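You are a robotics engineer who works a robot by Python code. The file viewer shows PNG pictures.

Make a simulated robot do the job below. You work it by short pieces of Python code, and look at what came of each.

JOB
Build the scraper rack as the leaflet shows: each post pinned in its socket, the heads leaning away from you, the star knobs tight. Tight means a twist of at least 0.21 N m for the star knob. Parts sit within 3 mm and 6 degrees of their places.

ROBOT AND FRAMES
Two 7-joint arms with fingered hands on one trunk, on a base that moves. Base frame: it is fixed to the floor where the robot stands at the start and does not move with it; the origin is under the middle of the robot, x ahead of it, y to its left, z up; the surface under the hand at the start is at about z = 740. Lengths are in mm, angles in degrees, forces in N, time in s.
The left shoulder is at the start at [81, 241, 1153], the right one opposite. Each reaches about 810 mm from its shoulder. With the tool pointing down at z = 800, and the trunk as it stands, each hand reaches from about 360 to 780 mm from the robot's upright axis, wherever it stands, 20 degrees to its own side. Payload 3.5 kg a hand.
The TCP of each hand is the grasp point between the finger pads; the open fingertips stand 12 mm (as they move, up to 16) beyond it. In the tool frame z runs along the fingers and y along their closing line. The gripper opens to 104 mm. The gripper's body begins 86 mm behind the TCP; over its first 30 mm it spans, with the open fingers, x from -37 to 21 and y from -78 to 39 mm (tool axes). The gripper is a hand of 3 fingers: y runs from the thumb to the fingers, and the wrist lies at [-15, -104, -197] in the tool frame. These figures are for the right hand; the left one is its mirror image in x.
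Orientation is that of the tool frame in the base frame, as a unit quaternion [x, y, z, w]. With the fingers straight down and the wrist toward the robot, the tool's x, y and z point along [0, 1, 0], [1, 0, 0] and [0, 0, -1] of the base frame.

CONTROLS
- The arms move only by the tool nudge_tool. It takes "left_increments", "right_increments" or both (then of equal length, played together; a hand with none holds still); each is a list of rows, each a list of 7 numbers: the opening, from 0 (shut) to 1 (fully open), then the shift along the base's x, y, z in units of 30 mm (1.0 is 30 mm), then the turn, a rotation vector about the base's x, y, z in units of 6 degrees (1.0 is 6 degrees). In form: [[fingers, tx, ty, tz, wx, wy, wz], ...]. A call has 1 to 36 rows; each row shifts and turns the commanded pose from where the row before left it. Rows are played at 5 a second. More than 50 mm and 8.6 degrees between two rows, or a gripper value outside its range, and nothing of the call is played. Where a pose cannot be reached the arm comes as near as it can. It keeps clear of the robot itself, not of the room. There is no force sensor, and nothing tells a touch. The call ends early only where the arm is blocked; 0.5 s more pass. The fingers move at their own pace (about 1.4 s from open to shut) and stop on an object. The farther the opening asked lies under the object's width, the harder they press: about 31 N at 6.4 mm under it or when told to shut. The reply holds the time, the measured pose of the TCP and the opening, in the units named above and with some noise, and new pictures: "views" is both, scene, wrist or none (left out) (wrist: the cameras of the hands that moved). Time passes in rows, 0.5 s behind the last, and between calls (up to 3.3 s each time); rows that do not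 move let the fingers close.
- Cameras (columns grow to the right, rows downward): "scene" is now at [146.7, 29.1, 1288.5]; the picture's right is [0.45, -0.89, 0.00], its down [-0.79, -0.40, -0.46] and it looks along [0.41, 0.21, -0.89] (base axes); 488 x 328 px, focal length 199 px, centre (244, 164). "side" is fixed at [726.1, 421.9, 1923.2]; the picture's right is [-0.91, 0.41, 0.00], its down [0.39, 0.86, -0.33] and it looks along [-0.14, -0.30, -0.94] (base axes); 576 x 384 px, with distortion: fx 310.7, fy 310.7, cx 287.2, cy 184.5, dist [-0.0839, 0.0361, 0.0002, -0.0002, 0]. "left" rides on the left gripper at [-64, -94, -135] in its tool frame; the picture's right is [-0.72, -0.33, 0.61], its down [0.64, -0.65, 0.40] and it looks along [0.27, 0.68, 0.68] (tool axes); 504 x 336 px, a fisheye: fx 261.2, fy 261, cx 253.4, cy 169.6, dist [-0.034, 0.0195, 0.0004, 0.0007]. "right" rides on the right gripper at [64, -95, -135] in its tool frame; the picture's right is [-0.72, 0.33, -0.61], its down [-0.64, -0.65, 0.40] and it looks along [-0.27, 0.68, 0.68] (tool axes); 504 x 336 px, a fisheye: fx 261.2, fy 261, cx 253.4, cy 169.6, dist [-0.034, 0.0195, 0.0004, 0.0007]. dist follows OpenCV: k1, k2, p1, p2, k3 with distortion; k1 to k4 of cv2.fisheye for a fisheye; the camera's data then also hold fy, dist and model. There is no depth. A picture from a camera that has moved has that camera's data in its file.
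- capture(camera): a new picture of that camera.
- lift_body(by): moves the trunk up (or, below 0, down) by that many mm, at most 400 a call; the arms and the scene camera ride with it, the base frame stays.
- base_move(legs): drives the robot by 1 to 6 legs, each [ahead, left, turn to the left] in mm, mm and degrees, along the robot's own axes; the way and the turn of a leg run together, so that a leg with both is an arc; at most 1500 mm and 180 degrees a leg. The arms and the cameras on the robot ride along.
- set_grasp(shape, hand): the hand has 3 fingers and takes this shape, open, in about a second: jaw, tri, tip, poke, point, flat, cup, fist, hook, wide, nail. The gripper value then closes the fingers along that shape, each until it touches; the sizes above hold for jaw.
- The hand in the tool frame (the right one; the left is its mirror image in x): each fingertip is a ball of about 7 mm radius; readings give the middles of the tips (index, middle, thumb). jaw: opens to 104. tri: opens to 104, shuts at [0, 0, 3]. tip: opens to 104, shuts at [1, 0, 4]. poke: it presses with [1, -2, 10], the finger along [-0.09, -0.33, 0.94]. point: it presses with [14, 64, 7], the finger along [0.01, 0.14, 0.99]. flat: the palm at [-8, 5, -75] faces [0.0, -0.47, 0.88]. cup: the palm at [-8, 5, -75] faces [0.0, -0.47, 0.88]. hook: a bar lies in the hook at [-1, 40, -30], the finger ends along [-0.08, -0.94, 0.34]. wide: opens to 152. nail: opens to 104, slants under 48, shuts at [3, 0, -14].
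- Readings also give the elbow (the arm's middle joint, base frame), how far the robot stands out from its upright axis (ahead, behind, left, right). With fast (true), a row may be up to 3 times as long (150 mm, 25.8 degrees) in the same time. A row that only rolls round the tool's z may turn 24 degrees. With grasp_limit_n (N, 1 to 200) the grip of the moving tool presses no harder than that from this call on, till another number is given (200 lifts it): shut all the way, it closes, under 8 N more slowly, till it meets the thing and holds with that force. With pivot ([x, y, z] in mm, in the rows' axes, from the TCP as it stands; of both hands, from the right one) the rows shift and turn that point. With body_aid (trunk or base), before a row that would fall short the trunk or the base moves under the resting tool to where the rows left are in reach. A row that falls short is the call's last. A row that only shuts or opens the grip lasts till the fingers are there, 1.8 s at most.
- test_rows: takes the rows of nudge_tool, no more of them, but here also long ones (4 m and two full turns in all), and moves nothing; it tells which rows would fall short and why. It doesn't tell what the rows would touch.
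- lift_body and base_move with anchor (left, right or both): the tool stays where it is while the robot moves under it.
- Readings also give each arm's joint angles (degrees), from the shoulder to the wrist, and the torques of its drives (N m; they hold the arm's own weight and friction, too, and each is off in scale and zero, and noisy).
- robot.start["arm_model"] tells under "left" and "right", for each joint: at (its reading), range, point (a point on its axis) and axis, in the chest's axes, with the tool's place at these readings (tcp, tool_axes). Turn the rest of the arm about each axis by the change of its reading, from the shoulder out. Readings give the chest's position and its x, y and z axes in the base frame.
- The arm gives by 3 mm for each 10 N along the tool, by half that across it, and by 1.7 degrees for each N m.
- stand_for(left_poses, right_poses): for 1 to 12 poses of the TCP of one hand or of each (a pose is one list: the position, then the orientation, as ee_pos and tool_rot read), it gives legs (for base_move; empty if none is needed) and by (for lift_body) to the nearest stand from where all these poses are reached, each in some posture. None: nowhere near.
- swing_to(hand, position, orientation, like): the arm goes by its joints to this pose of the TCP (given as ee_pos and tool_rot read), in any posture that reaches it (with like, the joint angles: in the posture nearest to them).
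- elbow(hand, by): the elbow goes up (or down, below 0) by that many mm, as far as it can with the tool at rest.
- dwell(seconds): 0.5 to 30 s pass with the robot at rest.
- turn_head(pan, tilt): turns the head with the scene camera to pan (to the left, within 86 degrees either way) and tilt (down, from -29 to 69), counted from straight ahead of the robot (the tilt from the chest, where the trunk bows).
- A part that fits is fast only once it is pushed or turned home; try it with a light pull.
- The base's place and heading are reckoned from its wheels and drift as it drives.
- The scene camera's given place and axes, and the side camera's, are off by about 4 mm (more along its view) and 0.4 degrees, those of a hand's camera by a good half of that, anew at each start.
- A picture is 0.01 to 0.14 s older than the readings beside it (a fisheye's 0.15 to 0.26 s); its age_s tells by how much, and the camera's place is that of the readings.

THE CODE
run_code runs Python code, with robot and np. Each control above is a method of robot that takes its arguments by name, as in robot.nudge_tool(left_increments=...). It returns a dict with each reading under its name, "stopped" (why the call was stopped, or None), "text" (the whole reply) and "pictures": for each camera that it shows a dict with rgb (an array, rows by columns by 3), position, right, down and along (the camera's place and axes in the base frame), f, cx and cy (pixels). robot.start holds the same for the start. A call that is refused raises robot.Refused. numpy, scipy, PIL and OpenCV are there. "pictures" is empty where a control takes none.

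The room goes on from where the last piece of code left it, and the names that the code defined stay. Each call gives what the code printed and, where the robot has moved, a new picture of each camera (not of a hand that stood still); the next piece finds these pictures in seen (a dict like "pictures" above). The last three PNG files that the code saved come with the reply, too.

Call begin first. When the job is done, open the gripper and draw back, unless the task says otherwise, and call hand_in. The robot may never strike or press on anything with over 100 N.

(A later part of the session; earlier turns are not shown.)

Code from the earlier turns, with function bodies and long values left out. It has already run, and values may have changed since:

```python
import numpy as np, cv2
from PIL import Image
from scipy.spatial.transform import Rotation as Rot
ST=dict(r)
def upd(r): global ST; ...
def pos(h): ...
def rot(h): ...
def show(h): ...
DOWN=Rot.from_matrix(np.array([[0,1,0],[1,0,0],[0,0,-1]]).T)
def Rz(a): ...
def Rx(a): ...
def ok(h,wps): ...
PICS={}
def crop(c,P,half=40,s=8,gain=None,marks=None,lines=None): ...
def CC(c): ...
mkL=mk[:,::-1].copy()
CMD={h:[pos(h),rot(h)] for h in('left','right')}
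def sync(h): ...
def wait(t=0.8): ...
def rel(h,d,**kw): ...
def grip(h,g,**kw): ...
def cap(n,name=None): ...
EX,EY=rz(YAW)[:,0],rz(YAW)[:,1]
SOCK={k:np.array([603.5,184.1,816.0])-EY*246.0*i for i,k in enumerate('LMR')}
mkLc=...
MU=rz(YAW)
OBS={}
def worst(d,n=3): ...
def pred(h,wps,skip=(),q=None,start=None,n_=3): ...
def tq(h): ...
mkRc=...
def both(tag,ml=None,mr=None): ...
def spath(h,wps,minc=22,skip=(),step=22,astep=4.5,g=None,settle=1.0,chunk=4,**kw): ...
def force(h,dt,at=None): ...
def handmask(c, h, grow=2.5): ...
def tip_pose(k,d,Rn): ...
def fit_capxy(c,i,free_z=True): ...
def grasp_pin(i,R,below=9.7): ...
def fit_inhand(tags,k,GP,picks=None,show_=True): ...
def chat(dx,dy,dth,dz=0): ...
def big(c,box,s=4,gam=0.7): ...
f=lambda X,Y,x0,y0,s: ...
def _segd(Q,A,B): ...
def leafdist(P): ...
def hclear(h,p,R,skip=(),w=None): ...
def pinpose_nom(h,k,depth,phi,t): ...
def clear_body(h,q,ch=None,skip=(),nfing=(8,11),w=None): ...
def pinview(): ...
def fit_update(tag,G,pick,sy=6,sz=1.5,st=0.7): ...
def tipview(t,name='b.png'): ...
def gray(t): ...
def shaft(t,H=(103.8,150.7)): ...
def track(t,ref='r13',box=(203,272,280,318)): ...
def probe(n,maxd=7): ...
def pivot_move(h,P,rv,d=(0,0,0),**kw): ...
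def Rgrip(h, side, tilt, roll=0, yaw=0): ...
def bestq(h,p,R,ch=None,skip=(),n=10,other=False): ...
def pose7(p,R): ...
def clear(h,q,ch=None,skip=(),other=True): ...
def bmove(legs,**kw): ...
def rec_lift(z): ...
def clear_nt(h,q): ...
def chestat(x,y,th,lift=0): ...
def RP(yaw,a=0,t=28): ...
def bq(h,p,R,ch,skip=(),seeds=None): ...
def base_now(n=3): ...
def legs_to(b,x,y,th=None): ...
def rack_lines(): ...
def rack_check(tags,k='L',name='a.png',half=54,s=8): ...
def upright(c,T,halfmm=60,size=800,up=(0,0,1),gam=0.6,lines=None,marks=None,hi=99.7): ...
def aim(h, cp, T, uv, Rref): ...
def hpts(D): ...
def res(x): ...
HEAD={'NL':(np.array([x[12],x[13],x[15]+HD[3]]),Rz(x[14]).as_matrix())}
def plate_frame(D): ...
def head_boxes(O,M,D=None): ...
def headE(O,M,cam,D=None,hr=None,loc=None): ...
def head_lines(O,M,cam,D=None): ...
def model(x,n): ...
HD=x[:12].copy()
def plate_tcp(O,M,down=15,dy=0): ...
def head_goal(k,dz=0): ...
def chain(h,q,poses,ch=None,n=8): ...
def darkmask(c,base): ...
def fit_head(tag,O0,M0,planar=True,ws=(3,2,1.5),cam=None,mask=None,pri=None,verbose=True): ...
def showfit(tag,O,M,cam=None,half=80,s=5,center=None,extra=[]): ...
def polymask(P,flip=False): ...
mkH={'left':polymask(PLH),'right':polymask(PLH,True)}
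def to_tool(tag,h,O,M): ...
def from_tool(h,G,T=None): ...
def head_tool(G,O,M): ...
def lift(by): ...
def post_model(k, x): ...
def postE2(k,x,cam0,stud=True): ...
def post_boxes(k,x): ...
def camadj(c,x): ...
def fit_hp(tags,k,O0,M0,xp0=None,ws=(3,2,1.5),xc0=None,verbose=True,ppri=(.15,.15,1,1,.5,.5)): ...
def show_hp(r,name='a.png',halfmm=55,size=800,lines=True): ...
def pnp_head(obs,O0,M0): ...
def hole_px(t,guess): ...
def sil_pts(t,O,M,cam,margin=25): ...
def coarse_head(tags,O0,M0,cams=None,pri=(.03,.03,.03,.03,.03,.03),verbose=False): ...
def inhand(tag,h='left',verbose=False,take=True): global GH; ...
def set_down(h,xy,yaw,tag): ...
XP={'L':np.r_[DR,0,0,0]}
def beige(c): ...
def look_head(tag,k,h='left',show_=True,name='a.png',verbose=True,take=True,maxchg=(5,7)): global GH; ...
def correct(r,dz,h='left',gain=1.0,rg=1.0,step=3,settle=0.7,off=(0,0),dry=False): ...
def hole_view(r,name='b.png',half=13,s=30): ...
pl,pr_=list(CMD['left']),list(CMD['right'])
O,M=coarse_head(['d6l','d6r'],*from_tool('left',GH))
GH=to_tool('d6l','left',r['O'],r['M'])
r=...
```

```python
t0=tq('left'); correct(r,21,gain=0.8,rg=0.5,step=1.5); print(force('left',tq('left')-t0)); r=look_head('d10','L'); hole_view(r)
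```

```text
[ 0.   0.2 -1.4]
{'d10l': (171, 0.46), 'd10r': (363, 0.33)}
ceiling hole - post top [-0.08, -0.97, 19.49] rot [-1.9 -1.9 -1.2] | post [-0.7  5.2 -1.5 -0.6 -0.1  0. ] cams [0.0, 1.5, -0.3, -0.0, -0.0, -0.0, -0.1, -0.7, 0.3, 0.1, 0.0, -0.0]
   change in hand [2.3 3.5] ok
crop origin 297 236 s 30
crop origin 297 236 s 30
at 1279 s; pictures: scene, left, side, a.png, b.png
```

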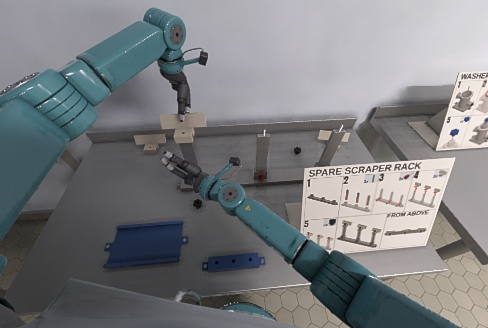

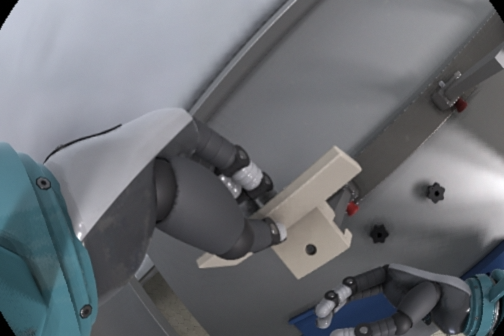

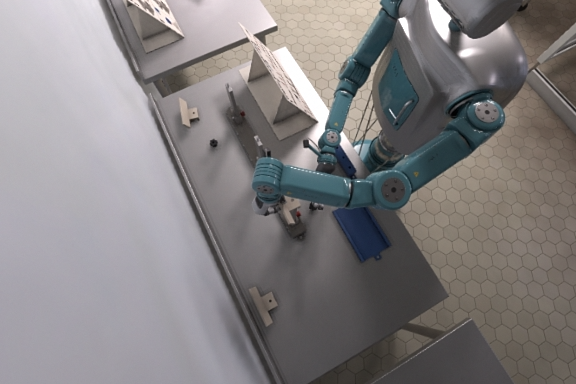

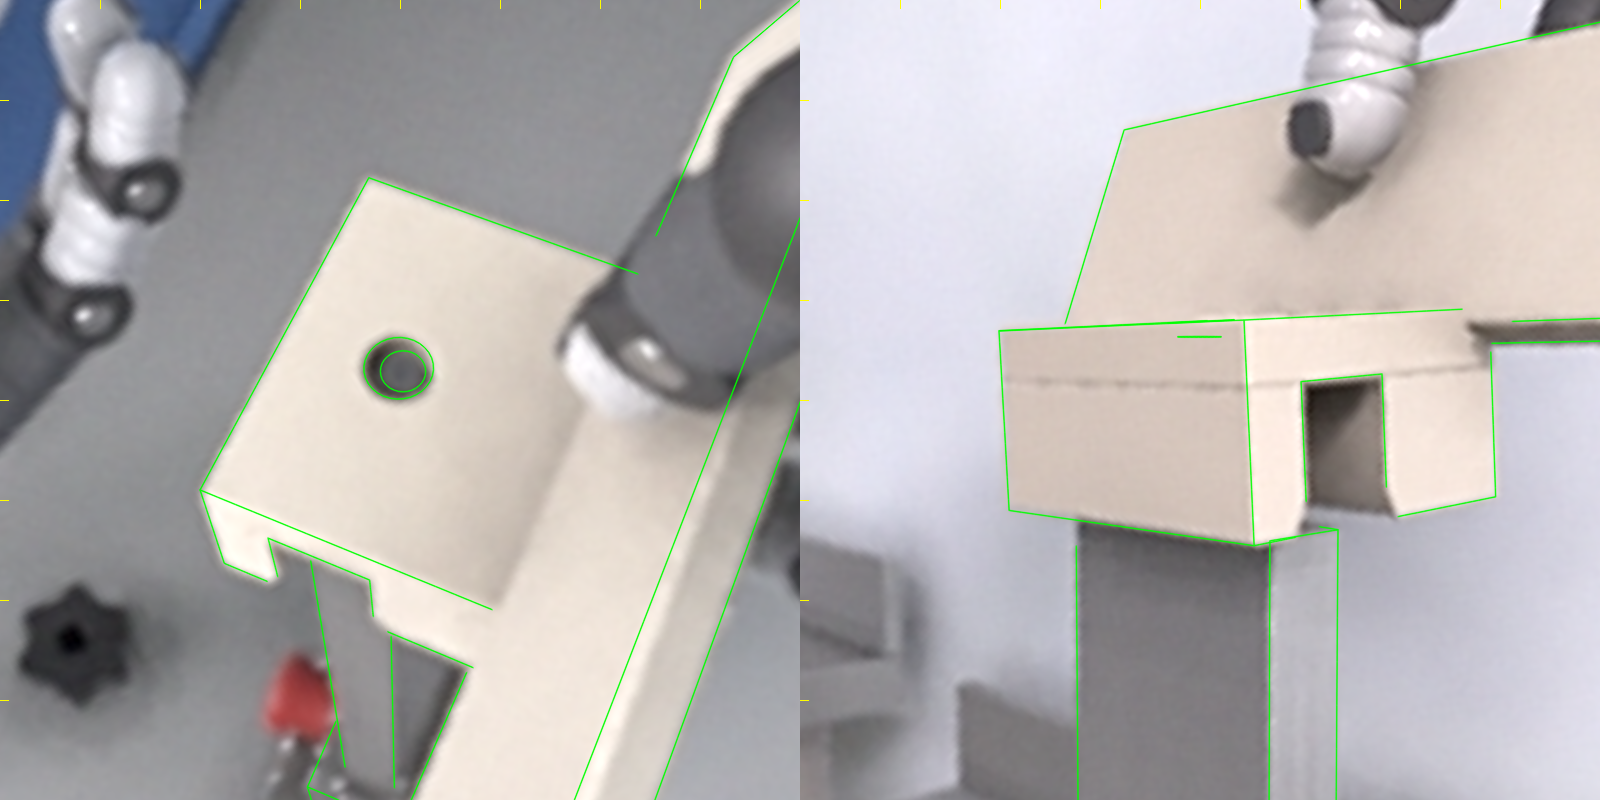

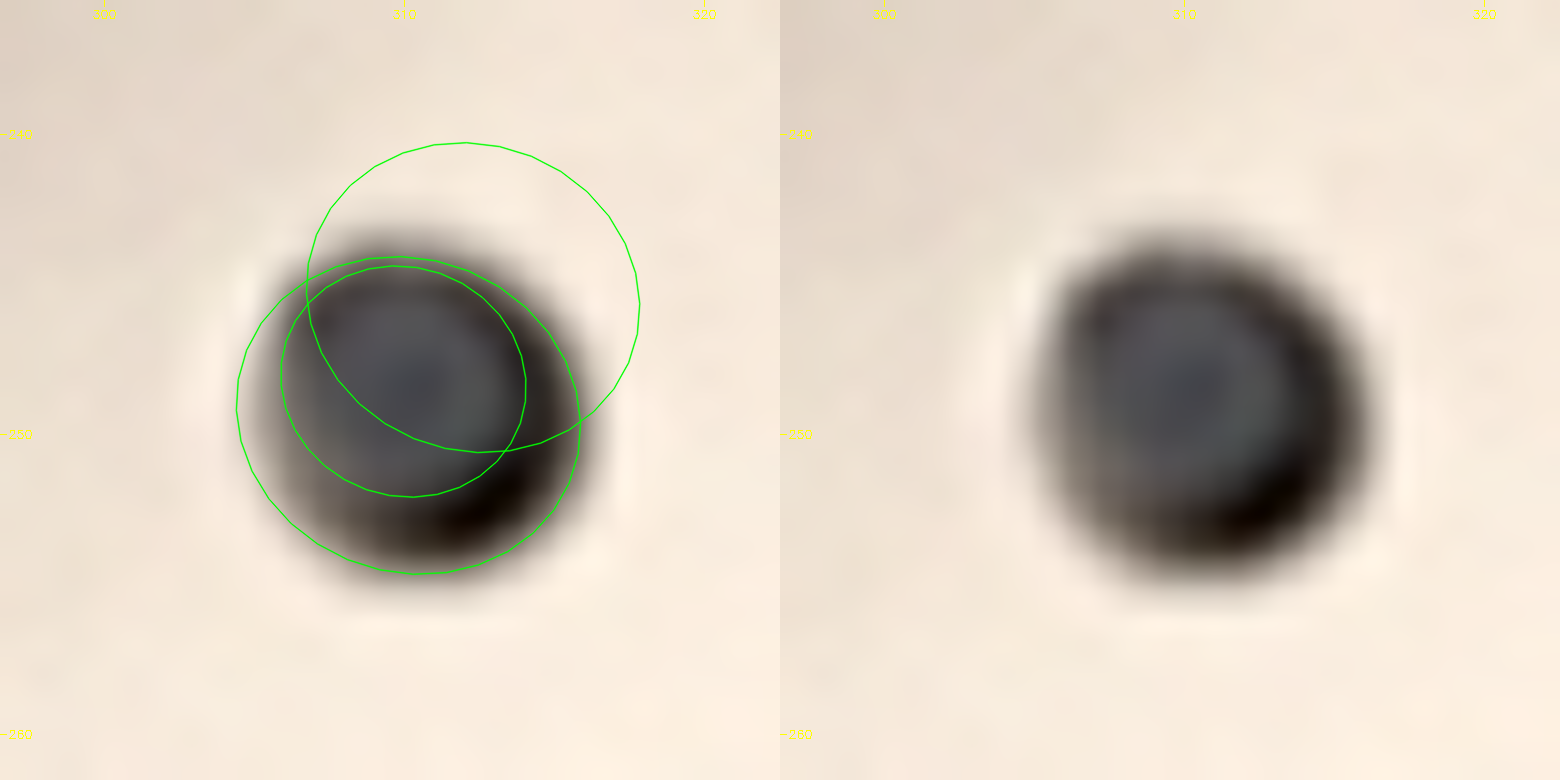

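```python
for i,dz in enumerate((13,6,0.5)):
    correct(r,dz,gain=0.4,rg=0.6,step=1.5); F=force('left',tq('left')-t0); print(F); r=look_head('d%d'%(11+i),'L',show_=(i==2))
    if not r['ok'] or np.linalg.norm(F)>4 or r['d'][2]>dz+3: break
```

```text
[ 0.2 -0.1 -0.7]
{'d11l': (164, 0.43), 'd11r': (338, 0.37)}
ceiling hole - post top [0.02, -1.08, 14.96] rot [0.9 2.5 1.2] | post [-1.   5.3 -1.4 -0.6 -0.9 -0.1] cams [0.2, 1.8, -0.3, -0.2, -0.0, 0.0, -0.2, -1.5, -0.0, 0.3, 0.1, -0.0]
   change in hand [2.9 4.3] ok
[-0.1  0.  -0.9]
{'d12l': (181, 0.44), 'd12r': (361, 0.33)}
ceiling hole - post top [-0.24, -0.9, 1.88] rot [-1.  -3.3 -0.5] | post [-0.9  5.2 -1.3 -0.6 -0.2  0.3] cams [0.2, 1.3, -0.5, 0.0, 0.1, -0.0, -0.4, -0.3, -0.0, 0.0, -0.0, 0.0]
   change in hand [2.5 4.8] ok
[ 0.3 -0.3 -0.6]
{'d13l': (163, 0.41), 'd13r': (333, 0.34)}
ceiling hole - post top [0.2, 0.38, 2.2] rot [-0.1  2.   1. ] | post [-1.2  5.3 -0.6 -0.5 -0.  -0.1] cams [1.5, 2.4, -0.1, -0.3, -0.0, -0.0, -0.3, -1.0, -0.3, 0.2, 0.0, 0.0]
   change in hand [2.3 4. ] ok
at 1285 s; pictures: scene, left, side, a.png
```

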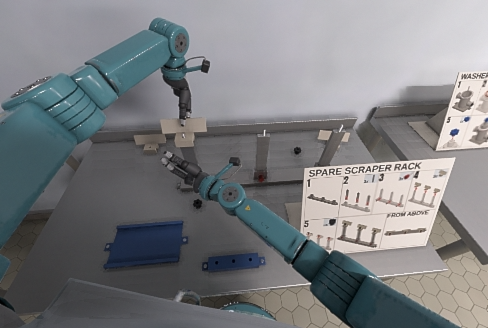

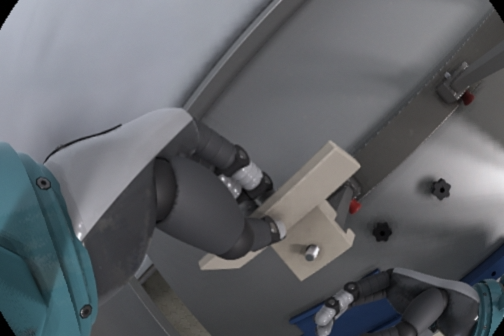

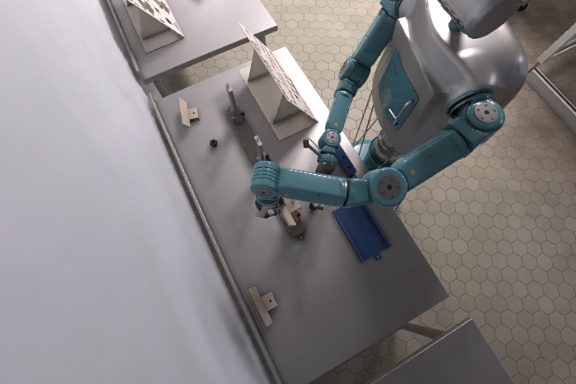

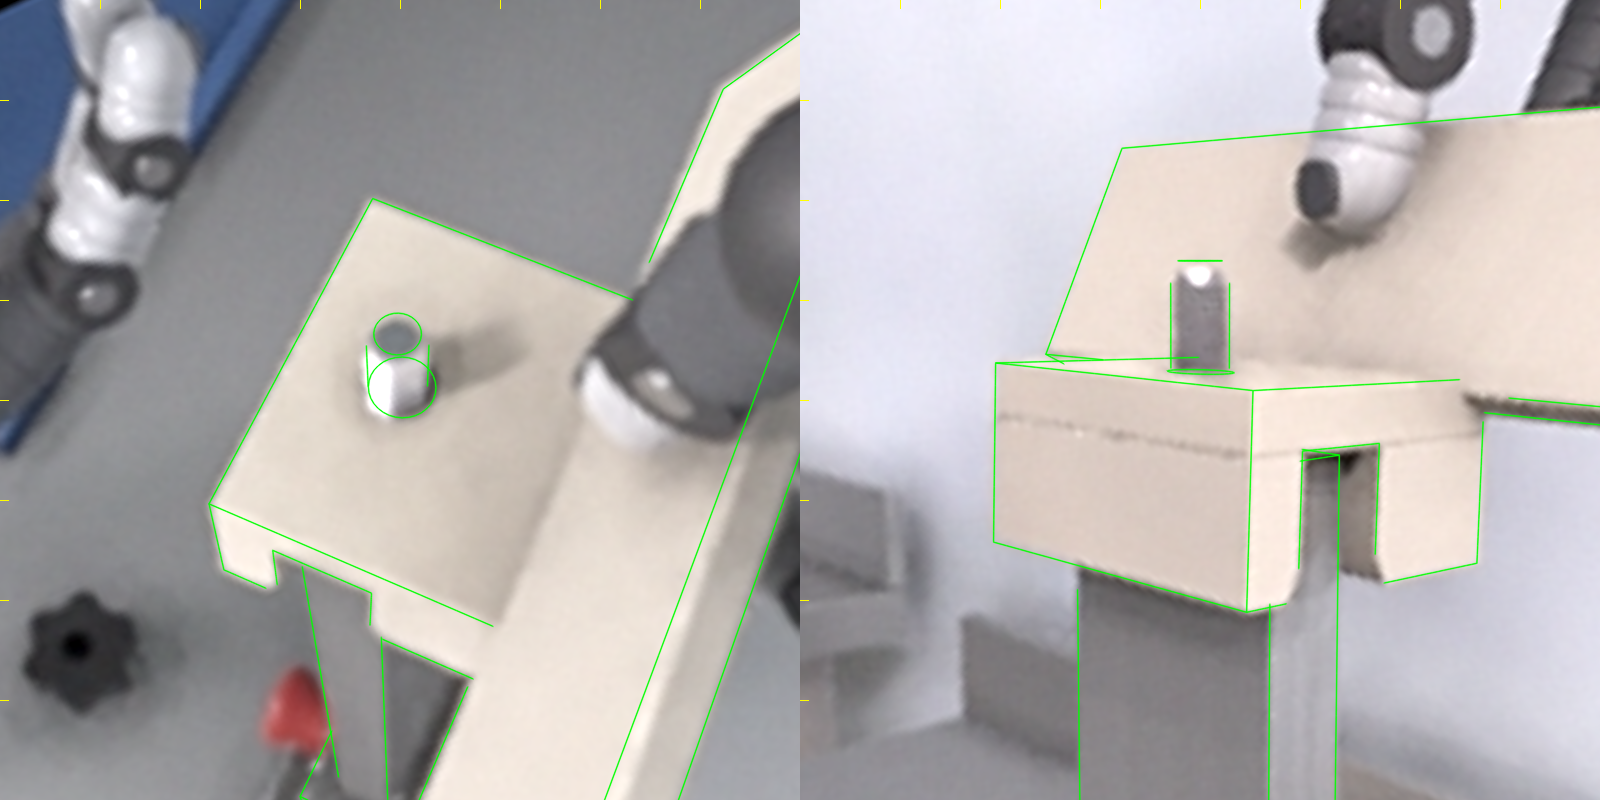

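```python
rel('left',-EX*0.5+[0,0,-2.0],step=1,free=False,check=False,settle=0.5); print(force('left',tq('left')-t0))
grip('left',0.16); grip('left',0.24); zt=rot('left').apply([0,0,1])
rel('left',-zt*45,step=5,free=False,check=False); wait(0.5)
def seat_check(tag,k,h='left',O=None,M=None,name='a.png'):
    o='right' if h=='left' else 'left'; both(tag); th,to=tag+h[0],tag+o[0]
    PICS[th]['mask']=(mkLc if h=='left' else mkRc)|mkH[h]; PICS[to]['mask']=(mkRc if o=='right' else mkLc)|handmask(PICS[to],h)
    if O is None: C,Ms,top,Mp=post_model(k,XP[k]); O,M=top+Mp[:,2]*HD[4],Mp
    O,M=coarse_head([th,to],O,M); r=fit_hp([th,to],k,O,M,xp0=XP[k],ws=(3,2,1.3)); show_hp(r,name); return r
r=seat_check('d14','L')
```

```text
[ 0.3 -0.2 -1. ]
left width 15.3 tips [[-9.2, 15.4, 3.7], [7.4, 15.7, 3.5], [-0.6, -16.3, 2.7]]
left width 21.9 tips [[-9.1, 20.2, 3.4], [7.8, 19.3, 4.3], [-0.5, -19.8, 3.3]]
{'d14l': (133, 0.45), 'd14r': (331, 0.32)}
ceiling hole - post top [0.48, 0.24, 1.12] rot [-0.3  3.9  0.1] | post [-0.6  5.3 -1.5 -0.5  0.   0. ] cams [0.1, 1.5, -0.3, -0.0, -0.0, -0.0, -0.3, -0.9, 0.2, 0.1, -0.0, 0.0]
at 1294 s; pictures: scene, left, side, a.png
```

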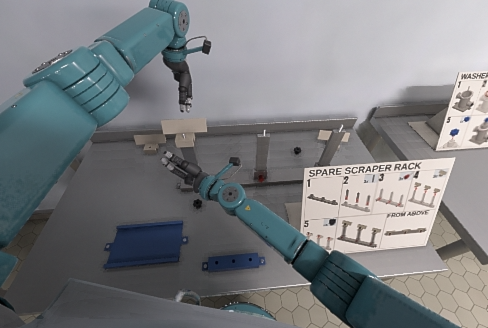

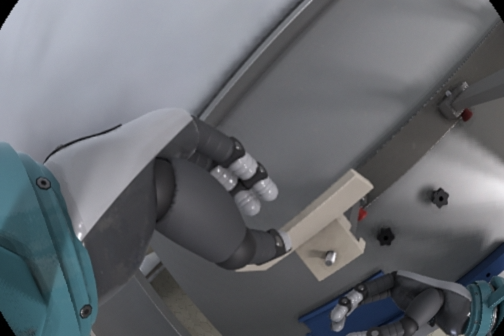

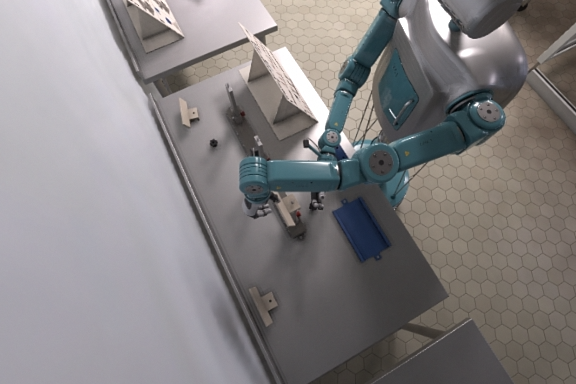

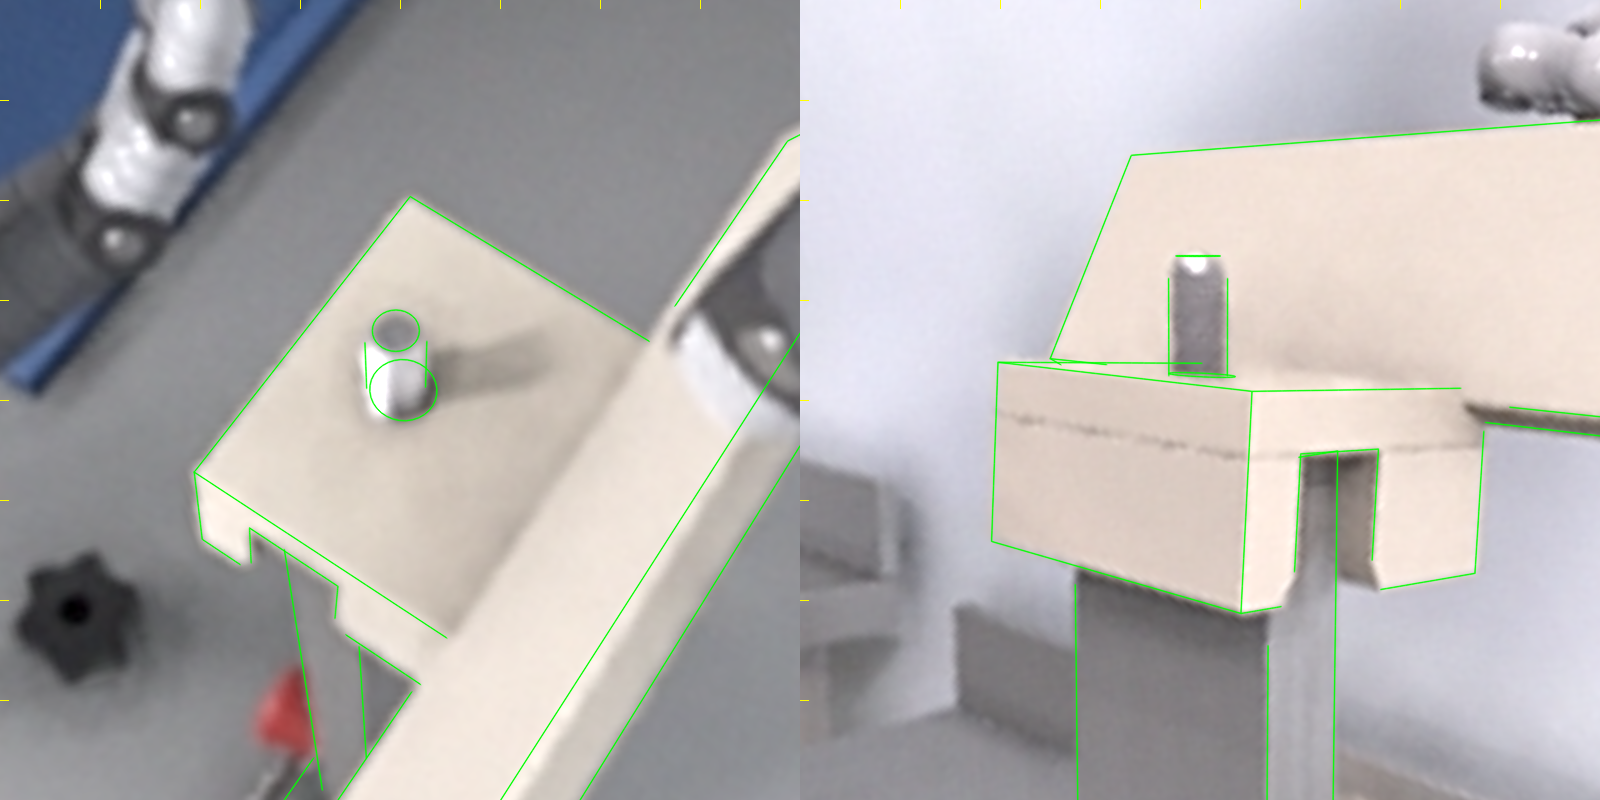

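```python
OBS['headL']=(np.array([*SOCK['L'][:2],1000])+EX*17,MU,(34,69,34))
p,R=CMD['left']; spath('left',[(p+[0,0,40],R),(p+[-90,120,50],R)],minc=8,step=12)
p,R=CMD['right']; wps=[(p+[-70,-70,30],R),(np.array([400,-80,1100.]),Rz(20)*Rx(25)*DOWN)]; print(pred('right',wps)); spath('right',wps)
PICS['c1']['mask']=mkH['left']|mkL
O,M=coarse_head(['c1'],np.array([792,426,765.6]),Rz(4.5).as_matrix(),pri=(.03,.03,1,3,3,.03)); HEAD['FL']=fit_head('c1',O,M,ws=(2,1.5)); print(HEAD['FL'][0],Rot.from_matrix(HEAD['FL'][1]).as_rotvec(degrees=True))
c=CC(PICS['c1']); b=OBS['back']; L=[np.array([b[0]+b[1]@[-8,y,z] for y in np.linspace(250,640,10)])+[0,5,0] for z in (-30,35)]
Image.fromarray(crop(c,[120,70],half=100,s=5,lines=head_lines(*HEAD['FL'],c['position'])+L)).save('a.png')
```

```text
left clear {'headL': 35, 'postL': 71, 'arm': 115} q [94.0, 51.2, -72.7, 77.6, 77.1, -108.3, 36.3]
({'headL': 64, 'leaf': 74, 'postL': 74}, 0, [144, 28, -143, 127, -98, 8, -102])
right clear {'leaf': 75, 'headL': 97, 'postL': 107} q [142.8, 29.5, -141.7, 127.0, -101.8, 9.6, -99.4]
{'c1': (125, 0.44)}
head delta [-3.25, -1.25, 1.31, 0.01, -0.0, -0.36] sd [0.78, 0.31, 0.54, 0.06, 0.06, 0.29]
[793.7 426.6 765.6] [-0.   0.   3.6]
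crop origin 20 -30 s 5
at 1313 s; pictures: scene, right, left, side, a.png
```

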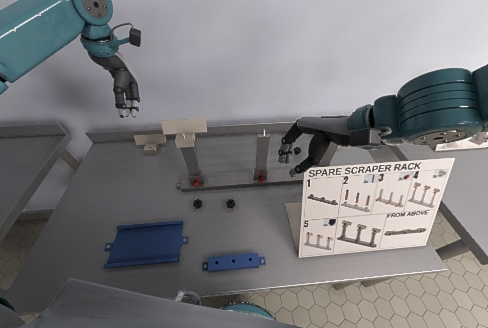

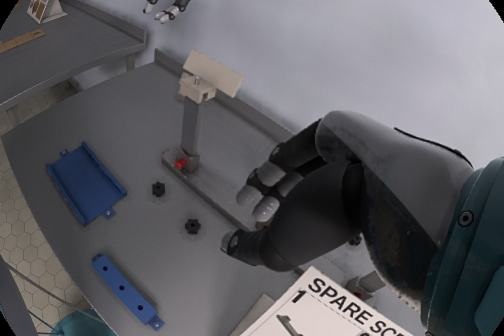

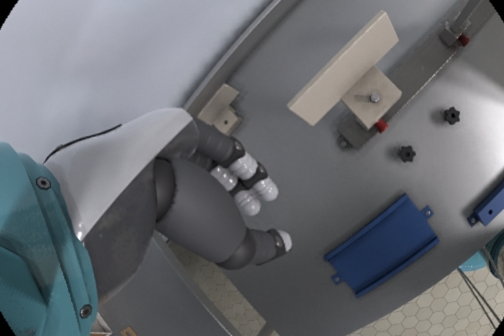

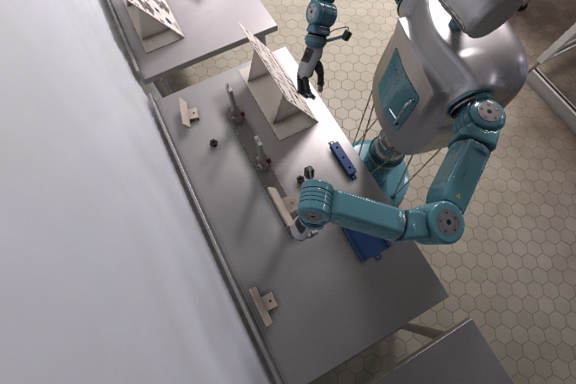

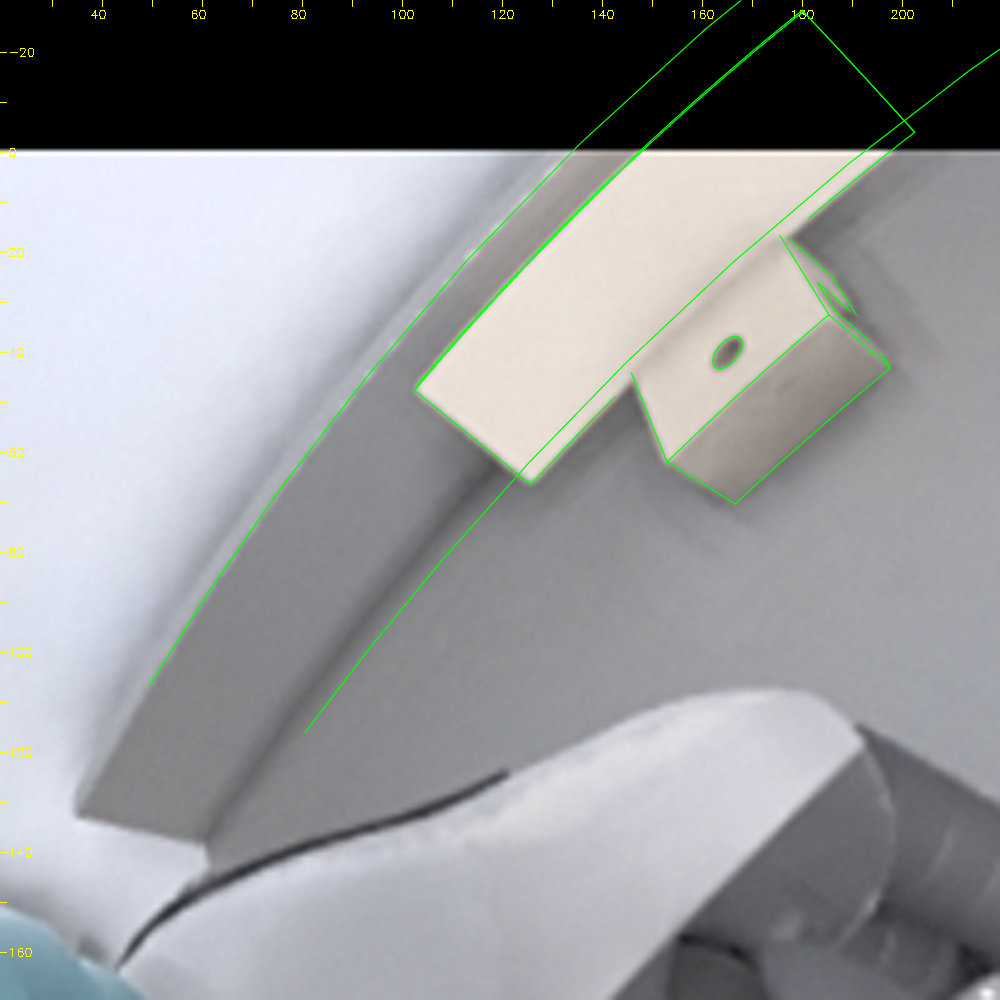

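```python
OBS['back']=(OBS['back'][0]+[10,0,0],)+OBS['back'][1:]
def width_tcp(O,M,side,tilt,spot=(-2,-6)):
    R=Rot.from_matrix(M)*Rgrip('left',side,tilt); return O+M@[spot[0],0,spot[1]]-R.apply([0,0,3.5]),R
O,M=HEAD['FL']
for x,y,th,lf in ((15,300,-20,0),(15,300,-30,0),(15,350,-30,0),(15,350,-40,0),(15,300,-30,-40),(15,250,-30,0),(15,250,-40,0)):
    ch=chestat(x,y,th,lf)
    for side in (-1,1):
        for tilt in (15,25):
            p,R=width_tcp(O,M,side,tilt); b1=bq('left',p,R,ch,skip=('hFL',))
            if b1: print(x,y,th,lf,side,tilt,b1)
    print('   plate at 620:',bq('left',*plate_tcp(np.array([620,410,765.6]),MU),ch,skip=('hFL',)))
```

```text
15 300 -20 0 -1 25 (76, [68, 24, -19, 18, 72, -57, -111], {'back': 62, 'wall': 94})
   plate at 620: (85, [72, 45, -72, 74, 61, -74, 53], {'headL': 66, 'postL': 116})
15 300 -30 0 -1 15 (74, [70, 40, -60, 16, 116, -60, -107], {'back': 61, 'wall': 94})
15 300 -30 0 -1 25 (85, [60, 54, -62, 47, 117, -41, -99], {'back': 61, 'wall': 94})
15 300 -30 0 1 25 (57, [60, 24, -35, 40, -2, -88, 138], {'headL': 32, 'back': 67})
   plate at 620: (85, [65, 63, -70, 86, 64, -71, 58], {'headL': 66, 'postL': 116})
15 350 -30 0 -1 15 (82, [64, 32, -13, 24, 68, -65, -98], {'back': 61, 'wall': 94})
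15 350 -30 0 -1 25 (85, [63, 50, -65, 49, 111, -38, -90], {'back': 61, 'wall': 94})
15 350 -30 0 1 25 (52, [68, 14, -37, 22, -5, -83, 141], {'headL': 32, 'back': 67})
   plate at 620: (85, [67, 56, -70, 84, 61, -74, 62], {'headL': 66, 'postL': 116})
15 350 -40 0 -1 15 (85, [57, 62, -62, 46, 123, -47, -92], {'back': 61, 'wall': 94})
15 350 -40 0 -1 25 (85, [53, 69, -67, 61, 125, -30, -93], {'back': 62, 'wall': 94})
15 350 -40 0 1 15 (69, [84, 37, -113, 38, -107, 81, -30], {'headL': 44, 'wall': 59})
15 350 -40 0 1 25 (57, [86, 41, -117, 52, -115, 79, -13], {'headL': 32, 'back': 67})
   plate at 620: (85, [60, 74, -69, 93, 66, -68, 67], {'headL': 67, 'postL': 116})
15 300 -30 -40 -1 15 (85, [70, 55, -63, 44, 115, -56, -90], {'back': 61, 'wall': 94})
15 300 -30 -40 -1 25 (85, [65, 63, -67, 61, 115, -40, -89], {'back': 61, 'wall': 94})
15 300 -30 -40 1 15 (70, [90, 34, -106, 43, 64, -86, 146], {'headL': 45, 'wall': 59})
15 300 -30 -40 1 25 (57, [95, 37, -118, 57, -116, 82, -16], {'headL': 32, 'back': 67})
   plate at 620: (85, [70, 68, -68, 93, 66, -76, 60], {'headL': 66, 'postL': 116})
15 250 -30 0 -1 25 (85, [58, 57, -59, 42, 123, -46, -108], {'back': 61, 'wall': 94})
15 250 -30 0 1 15 (59, [81, 31, -106, 28, 65, -77, 139], {'headL': 34, 'wall': 59})
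15 250 -30 0 1 25 (57, [55, 31, -34, 48, 2, -89, 136], {'headL': 32, 'back': 67})
   plate at 620: (85, [63, 70, -70, 87, 68, -67, 53], {'headL': 66, 'postL': 116})
15 250 -40 0 -1 15 (85, [54, 65, -61, 32, 135, -58, -110], {'back': 61, 'wall': 94})
15 250 -40 0 -1 25 (85, [22, 53, 9, 52, 87, -61, -102], {'back': 61, 'wall': 94})
15 250 -40 0 1 15 (66, [84, 53, -112, 52, -112, 77, -30], {'headL': 41, 'wall': 59})
15 250 -40 0 1 25 (57, [86, 57, -117, 63, -121, 74, -13], {'headL': 32, 'back': 67})
   plate at 620: (85, [55, 87, -72, 94, 74, -56, 57], {'headL': 66, 'postL': 116})
at 1313 s; pictures: none, as the robot has not moved
```

```python
import inspect
names=['width_tcp','plate_tcp','head_goal','head_tool','spath','go','rel','play','path','grip','wait','swing','swingpred','bmove','legs_to','lift','clear','clear_body','worst','bq','chestat','observer','aim','look_head','correct','inhand','set_down','seat_check','hole_view','fit_head','coarse_head','showfit','upright','cap','both']
for k,b in OBS.items(): print(k,b)
print(HEAD); print(XP); print(ST['text'] if 'text' in ST else ST.keys())
c=cap('side','side0'); Image.fromarray(cv2.resize(c['rgb'],None,fx=2.5,fy=2.5,interpolation=cv2.INTER_CUBIC)).save('a.png')
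```

```text
rail (array([618.3, -61.5, 753. ]), array([[ 1. , -0.1,  0. ],
       [ 0.1,  1. ,  0. ],
       [ 0. ,  0. ,  1. ]]), (31, 290, 14))
sockL (array([603.5, 184.1, 791. ]), array([[ 1. , -0.1,  0. ],
       [ 0.1,  1. ,  0. ],
       [ 0. ,  0. ,  1. ]]), (14, 26, 25))
sockM (array([618.3, -61.5, 791. ]), array([[ 1. , -0.1,  0. ],
       [ 0.1,  1. ,  0. ],
       [ 0. ,  0. ,  1. ]]), (14, 26, 25))
sockR (array([ 633.1, -307. ,  791. ]), array([[ 1. , -0.1,  0. ],
       [ 0.1,  1. ,  0. ],
       [ 0. ,  0. ,  1. ]]), (14, 26, 25))
cradle (array([375., 335., 749.]), array([[ 1. , -0.1,  0. ],
       [ 0.1,  1. ,  0. ],
       [ 0. ,  0. ,  1. ]]), (68, 112, 9))
pins (array([307.,  41., 759.]), array([[ 1. , -0.1,  0. ],
       [ 0.1,  1. ,  0. ],
       [ 0. ,  0. ,  1. ]]), (18, 80, 19))
kA (array([508., 172., 754.]), array([[ 1. , -0.1,  0. ],
       [ 0.1,  1. ,  0. ],
       [ 0. ,  0. ,  1. ]]), (17, 17, 15))
kB (array([505.,  55., 754.]), array([[ 1. , -0.1,  0. ],
       [ 0.1,  1. ,  0. ],
       [ 0. ,  0. ,  1. ]]), (17, 17, 15))
kC (array([ 765., -240.,  754.]), array([[ 1. , -0.1,  0. ],
       [ 0.1,  1. ,  0. ],
       [ 0. ,  0. ,  1. ]]), (17, 17, 15))
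hFL (array([810., 422., 775.]), array([[ 1. , -0.1,  0. ],
       [ 0.1,  1. ,  0. ],
       [ 0. ,  0. ,  1. ]]), (38, 72, 36))
hR (array([ 812., -410.,  775.]), array([[ 1. , -0.1,  0. ],
       [ 0.1,  1. ,  0. ],
       [ 0. ,  0. ,  1. ]]), (38, 72, 36))
back (array([905.,   0., 770.]), array([[ 1. , -0.1,  0. ],
       [ 0.1,  1. ,  0. ],
       [ 0. ,  0. ,  1. ]]), (8, 640, 35))
wall (array([1030.,    0., 1000.]), array([[ 1. , -0.1,  0. ],
       [ 0.1,  1. ,  0. ],
       [ 0. ,  0. ,  1. ]]), (100, 2000, 1000))
postL (array([603.5, 184.1, 891. ]), array([[ 1. , -0.1,  0. ],
       [ 0.1,  1. ,  0. ],
       [ 0. ,  0. ,  1. ]]), (7, 21, 122))
postR (array([ 633.1, -307. ,  891. ]), array([[ 1. , -0.1,  0. ],
       [ 0.1,  1. ,  0. ],
       [ 0. ,  0. ,  1. ]]), (7, 21, 122))
postM (array([618.3, -61.5, 891. ]), array([[ 1. , -0.1,  0. ],
       [ 0.1,  1. ,  0. ],
       [ 0. ,  0. ,  1. ]]), (7, 21, 122))
pinL (array([579.5, 182.7, 788.7]), array([[ 1. , -0.1,  0. ],
       [ 0.1,  1. ,  0. ],
       [ 0. ,  0. ,  1. ]]), (10, 10, 10))
pinM (array([594.3, -62.9, 788.7]), array([[ 1. , -0.1,  0. ],
       [ 0.1,  1. ,  0. ],
       [ 0. ,  0. ,  1. ]]), (10, 10, 10))
pinR (array([ 609.1, -308.5,  788.7]), array([[ 1. , -0.1,  0. ],
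       [ 0.1,  1. ,  0. ],
       [ 0. ,  0. ,  1. ]]), (10, 10, 10))
nbL (array([ 520., 1400.,  700.]), array([[ 1. , -0.1,  0. ],
       [ 0.1,  1. ,  0. ],
       [ 0. ,  0. ,  1. ]]), (370, 610, 110))
nbR (array([  600., -1350.,   700.]), array([[ 1. , -0.1,  0. ],
       [ 0.1,  1. ,  0. ],
       [ 0. ,  0. ,  1. ]]), (350, 610, 110))
nbleaf (array([  760., -1050.,   950.]), array([[ 1. , -0.1,  0. ],
       [ 0.1,  1. ,  0. ],
       [ 0. ,  0. ,  1. ]]), (130, 230, 150))
headL (array([ 620.5,  185.1, 1000. ]), array([[ 1. , -0.1,  0. ],
       [ 0.1,  1. ,  0. ],
       [ 0. ,  0. ,  1. ]]), (34, 69, 34))
{'NL': (array([404.6, 557.9, 766.4]), array([[-1., -0., -0.],
       [ 0., -1., -0.],
       [-0., -0.,  1.]])), 'A': (array([519.2, 395.2, 766.7]), array([[ 1. , -0.1, -0. ],
       [ 0.1,  1. , -0. ],
       [ 0. ,  0. ,  1. ]])), 'FL': (array([793.7, 426.6, 765.6]), array([[ 1. , -0.1,  0. ],
       [ 0.1,  1. ,  0. ],
       [-0. , -0. ,  1. ]]))}
{'L': array([-1.1,  5.3, -1.5, -0.6, -0. , -0. ])}
time_s: 1312.9
left_ee_pos: [578.6, 305.6, 1105.8]
left_tool_rot: [0.65, 0.698, -0.163, -0.253]
left_gripper_width: 21.9
left_shape: tri
left_fingertips: [[-9.1, 20.2, 3.4], [7.8, 19.3, 4.3], [-0.5, -19.8, 3.3]]
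left_joint angles: [93.6, 51.3, -72.8, 77.7, 77.1, -107.9, 36.3]
left_joint torques: [12.92, -0.25, 5.27, -0.09, -0.05, 0.16, -0.07]
left_elbow: [370.6, 432.8, 1254.8]
right_ee_pos: [399.3, -79.3, 1100.3]
right_tool_rot: [0.56, 0.799, 0.124, -0.178]
right_gripper_width: 18.8
right_shape: jaw
right_fingertips: [[6.1, 17.0, 4.6], [-11.2, 16.2, 3.9], [-0.1, -18.1, 3.2]]
right_joint angles: [142.8, 29.5, -141.7, 127.0, -101.8, 9.6, -99.4]
right_joint torques: [12.28, -0.65, 5.7, -2.14, -0.03, -0.63, -0.03]
right_elbow: [193.1, -381.9, 1440.6]
trunk travel left (down, up): [-348.0, 406.0]
robot x, y, heading: [17.9, 32.9, -12.1]
stands out: [574.0, 240.0, 527.0, 447.0]
chest position: [53.9, 28.5, 1255.9]
chest axes: [[0.975, -0.2028, -0.0913], [0.2037, 0.979, 0.0], [0.0894, -0.0186, 0.9958]]
head pan, tilt: [10.0, 50.0]
at 1313 s; pictures: a.png
```

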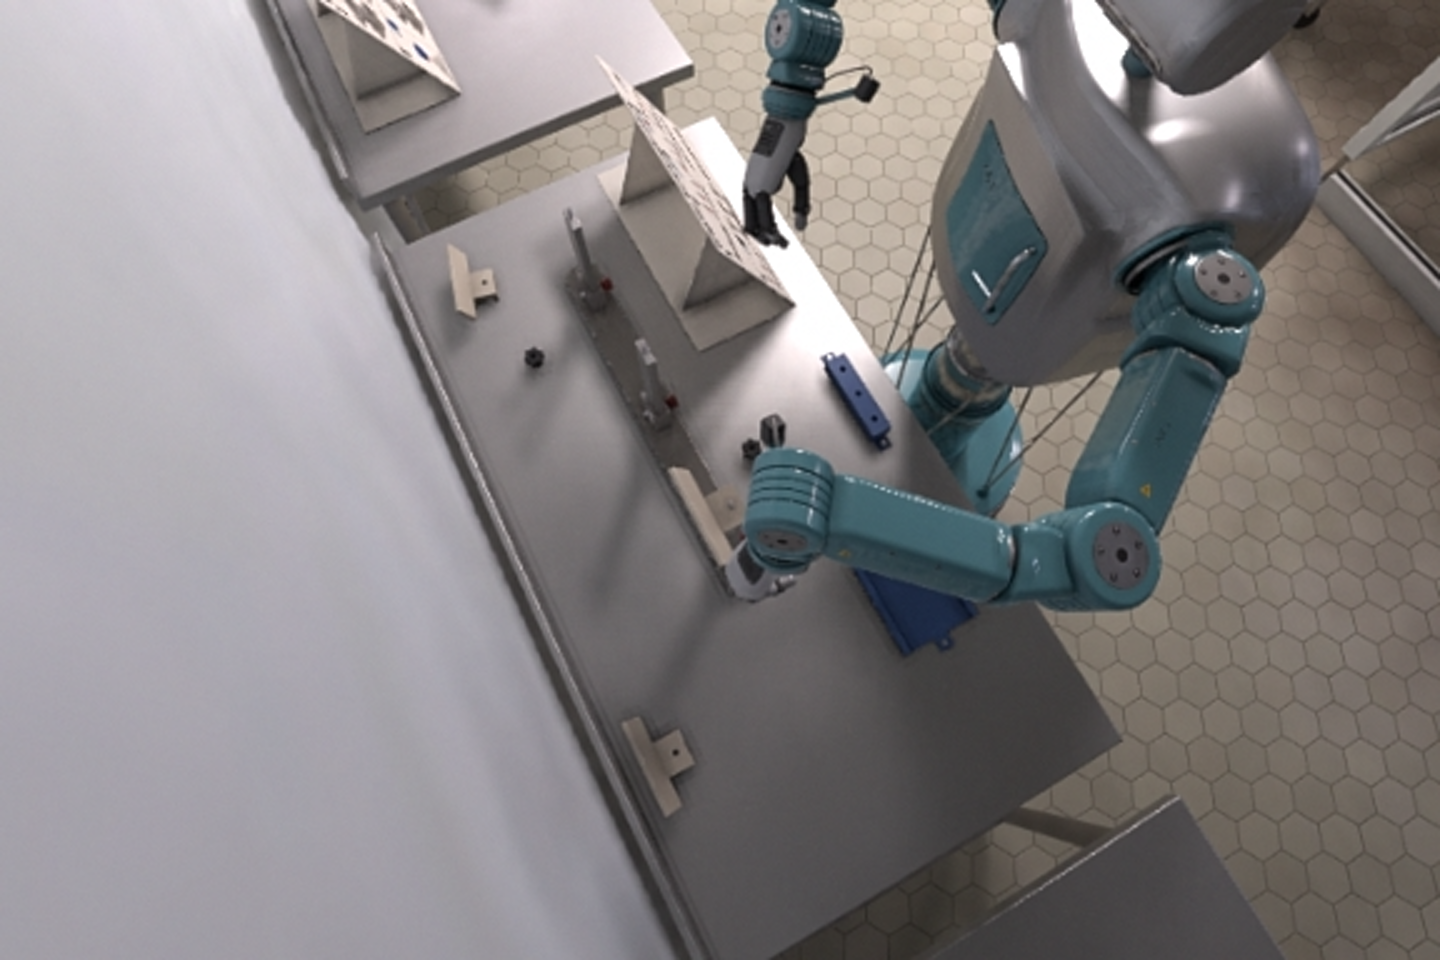

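```python
b=ST['robot x, y, heading']; L=legs_to(b,15,350,-40); print(L)
for x,y,th,lf in [(18,33,-12,90),(15,150,-12,90),(15,350,-12,90),(15,350,-25,90),(15,350,-40,90),(15,350,-40,0)]:
    ch=chestat(x,y,th,lf); print(x,y,th,lf,[worst(clear(h,ST[h+'_joint angles'],ch,other=False),2) for h in('left','right')])
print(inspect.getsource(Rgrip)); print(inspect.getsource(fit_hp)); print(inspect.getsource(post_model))
```

```text
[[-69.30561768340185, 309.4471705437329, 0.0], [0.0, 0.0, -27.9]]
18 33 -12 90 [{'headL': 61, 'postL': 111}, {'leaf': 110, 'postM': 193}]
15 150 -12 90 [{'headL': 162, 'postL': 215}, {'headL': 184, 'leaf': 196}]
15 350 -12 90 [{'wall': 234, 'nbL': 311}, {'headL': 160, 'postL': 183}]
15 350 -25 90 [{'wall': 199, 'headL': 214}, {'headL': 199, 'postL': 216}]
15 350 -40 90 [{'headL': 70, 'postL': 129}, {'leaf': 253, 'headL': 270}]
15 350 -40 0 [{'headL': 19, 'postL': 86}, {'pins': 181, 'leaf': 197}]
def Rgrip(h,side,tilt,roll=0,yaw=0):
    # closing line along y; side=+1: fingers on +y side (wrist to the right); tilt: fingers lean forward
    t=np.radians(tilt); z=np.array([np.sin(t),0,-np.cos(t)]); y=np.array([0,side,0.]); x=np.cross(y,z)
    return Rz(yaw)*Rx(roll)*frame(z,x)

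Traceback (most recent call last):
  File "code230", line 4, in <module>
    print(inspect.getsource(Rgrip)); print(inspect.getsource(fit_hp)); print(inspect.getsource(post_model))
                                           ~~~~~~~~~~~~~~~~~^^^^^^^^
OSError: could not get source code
at 1313 s; pictures: none, as the robot has not moved
```

```python
bmove(L); show('left'); show('right')
O,M=HEAD['FL']
for side in(-1,1):
  for tilt in(10,20,30,40):
    p,R=width_tcp(O,M,side,tilt)
    for lf in (0,-40):
        print(side,tilt,lf,bq('left',p,R,chestat(*ST['robot x, y, heading'],lf),skip=('hFL',)))
```

```text
base [18.5, 351.9, -39.5] []
left pos [ 635.4  329.5 1105.2] w 21.9 x [0.438, 0.888, 0.14] y [0.776, -0.295, -0.557] z [-0.453, 0.353, -0.818] 
   q [93.6, 51.3, -72.8, 77.7, 77.1, -107.9, 36.3] tq [12.75, -0.3, 5.18, -0.4, -0.05, 0.15, -0.06] elb [512.9, 537.5, 1254.9] t 1317.5
right pos [ 295.6   73.7 1100. ] w 18.8 x [0.128, 0.896, 0.425] y [0.99, -0.139, -0.004] z [0.056, 0.421, -0.905] 
   q [142.8, 29.5, -141.7, 127.0, -101.8, 9.6, -99.5] tq [12.27, -0.57, 5.68, -2.14, -0.06, -0.63, -0.02] elb [-27.1, -98.7, 1438.4] t 1317.5
-1 10 0 (85, [61, 56, -61, 36, 121, -56, -93], {'back': 61, 'wall': 80})
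-1 10 -40 (85, [64, 66, -64, 52, 121, -54, -84], {'back': 61, 'wall': 80})
-1 20 0 (85, [55, 65, -65, 56, 123, -38, -91], {'back': 61, 'wall': 94})
-1 20 -40 (85, [61, 74, -69, 67, 121, -37, -84], {'back': 61, 'wall': 94})
-1 30 0 (85, [53, 71, -70, 67, 125, -21, -93], {'back': 61, 'wall': 94})
-1 30 -40 (85, [63, 78, -77, 77, 120, -21, -84], {'back': 62, 'wall': 94})
-1 40 0 (85, [79, 73, -113, 75, 54, 6, -16], {'back': 62, 'wall': 95})
-1 40 -40 (85, [10, 58, 1, 84, 74, -35, -74], {'back': 62, 'wall': 95})
1 10 0 (68, [81, 31, -106, 24, 72, -83, 138], {'wall': 46, 'headL': 47})
1 10 -40 (71, [90, 43, -106, 48, 69, -90, 147], {'wall': 46, 'headL': 58})
1 20 0 (65, [85, 39, -115, 47, -111, 80, -20], {'headL': 40, 'back': 67})
1 20 -40 (65, [94, 47, -115, 62, -114, 86, -17], {'headL': 40, 'back': 67})
1 30 0 (52, [87, 41, -120, 57, -118, 79, -4], {'headL': 27, 'back': 67})
1 30 -40 (52, [95, 49, -119, 70, -121, 85, -2], {'headL': 27, 'back': 67})
1 40 0 (55, [40, 28, -20, 63, -18, -93, 150], {'headL': 33, 'postL': 66})
1 40 -40 (55, [96, 48, -125, 76, -127, 85, 12], {'headL': 33, 'postL': 66})
at 1318 s; pictures: scene, right, left, side
```

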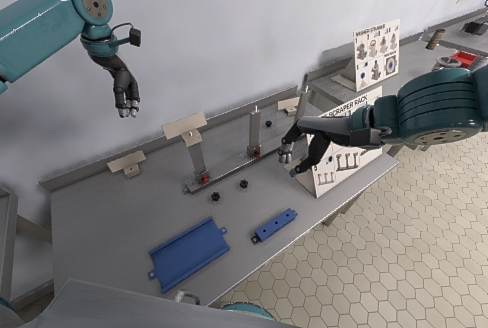

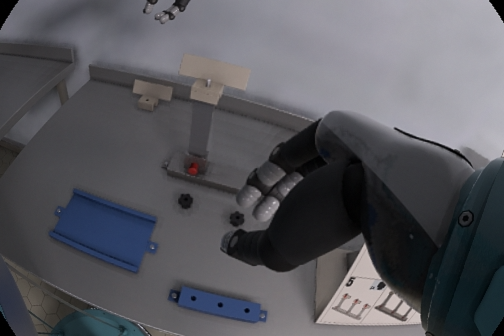

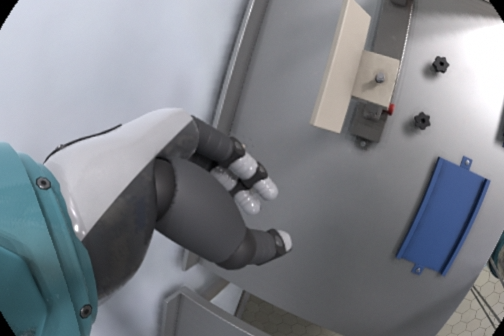

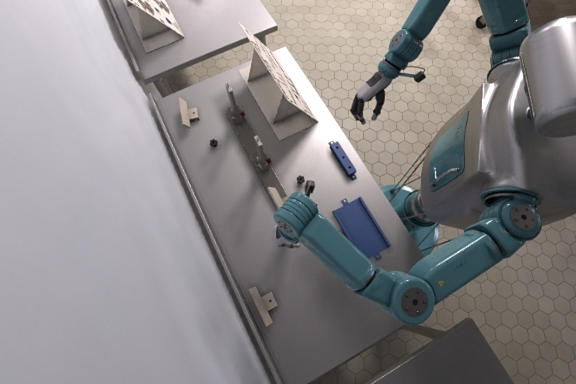

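```python
O,M=HEAD['FL']; pW,RW=width_tcp(O,M,-1,20); print(pW,RW.as_matrix())
wps=[(np.array([660,420,1100.]),CMD['left'][1]),(np.array([690,430,1040.]),RW)]
print(pred('left',wps))
print(ok('left',wps))
```

```text
[790.6 426.4 762.9] [[ 0.9  0.1  0.3]
 [ 0.1 -1.   0. ]
 [ 0.3  0.  -0.9]]
({'headL': 99, 'postL': 162, 'wall': 169}, 0, [75, 90, -74, 99, 102, -46, -51])
True
at 1318 s; pictures: scene, side
```

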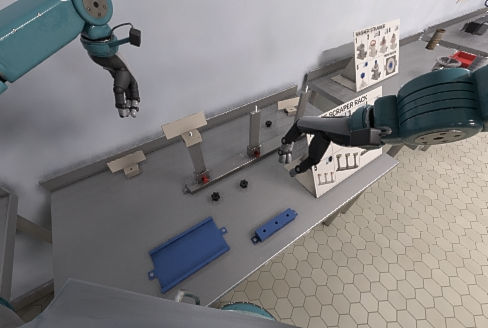

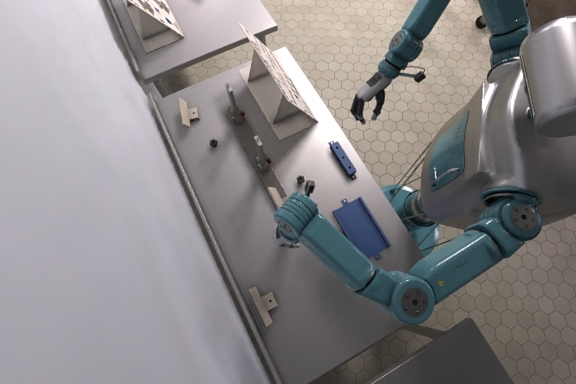

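```python
spath('left',wps,minc=40,g=0.75)
ch=chestat(*ST['robot x, y, heading'],0); print([worst(clear(h,ST[h+'_joint angles'],ch,other=False),2) for h in('left','right')])
lift(-90); show('left')
c=cap('left','fl1'); 
```

```text
left clear {'headL': 105, 'wall': 166, 'postL': 171} q [71.4, 90.4, -70.6, 98.5, 102.4, -45.8, -50.7]
[{'hFL': 104, 'headL': 104}, {'pins': 181, 'leaf': 198}]
trunk [-259.0, 495.0] [690.5 431.2 951. ] [ 296.3   74.3 1011.3] []
left pos [690.5 431.2 951. ] w 80.1 x [0.939, 0.061, 0.339] y [0.065, -0.998, -0.001] z [0.338, 0.023, -0.941] 
   q [48.9, 96.9, -48.5, 103.6, 107.0, -40.8, -51.9] tq [5.8, 9.05, 6.18, -0.97, 0.26, 0.67, -0.01] elb [427.7, 718.2, 1186.0] t 1328.1
at 1328 s; pictures: scene, right, left, side
```

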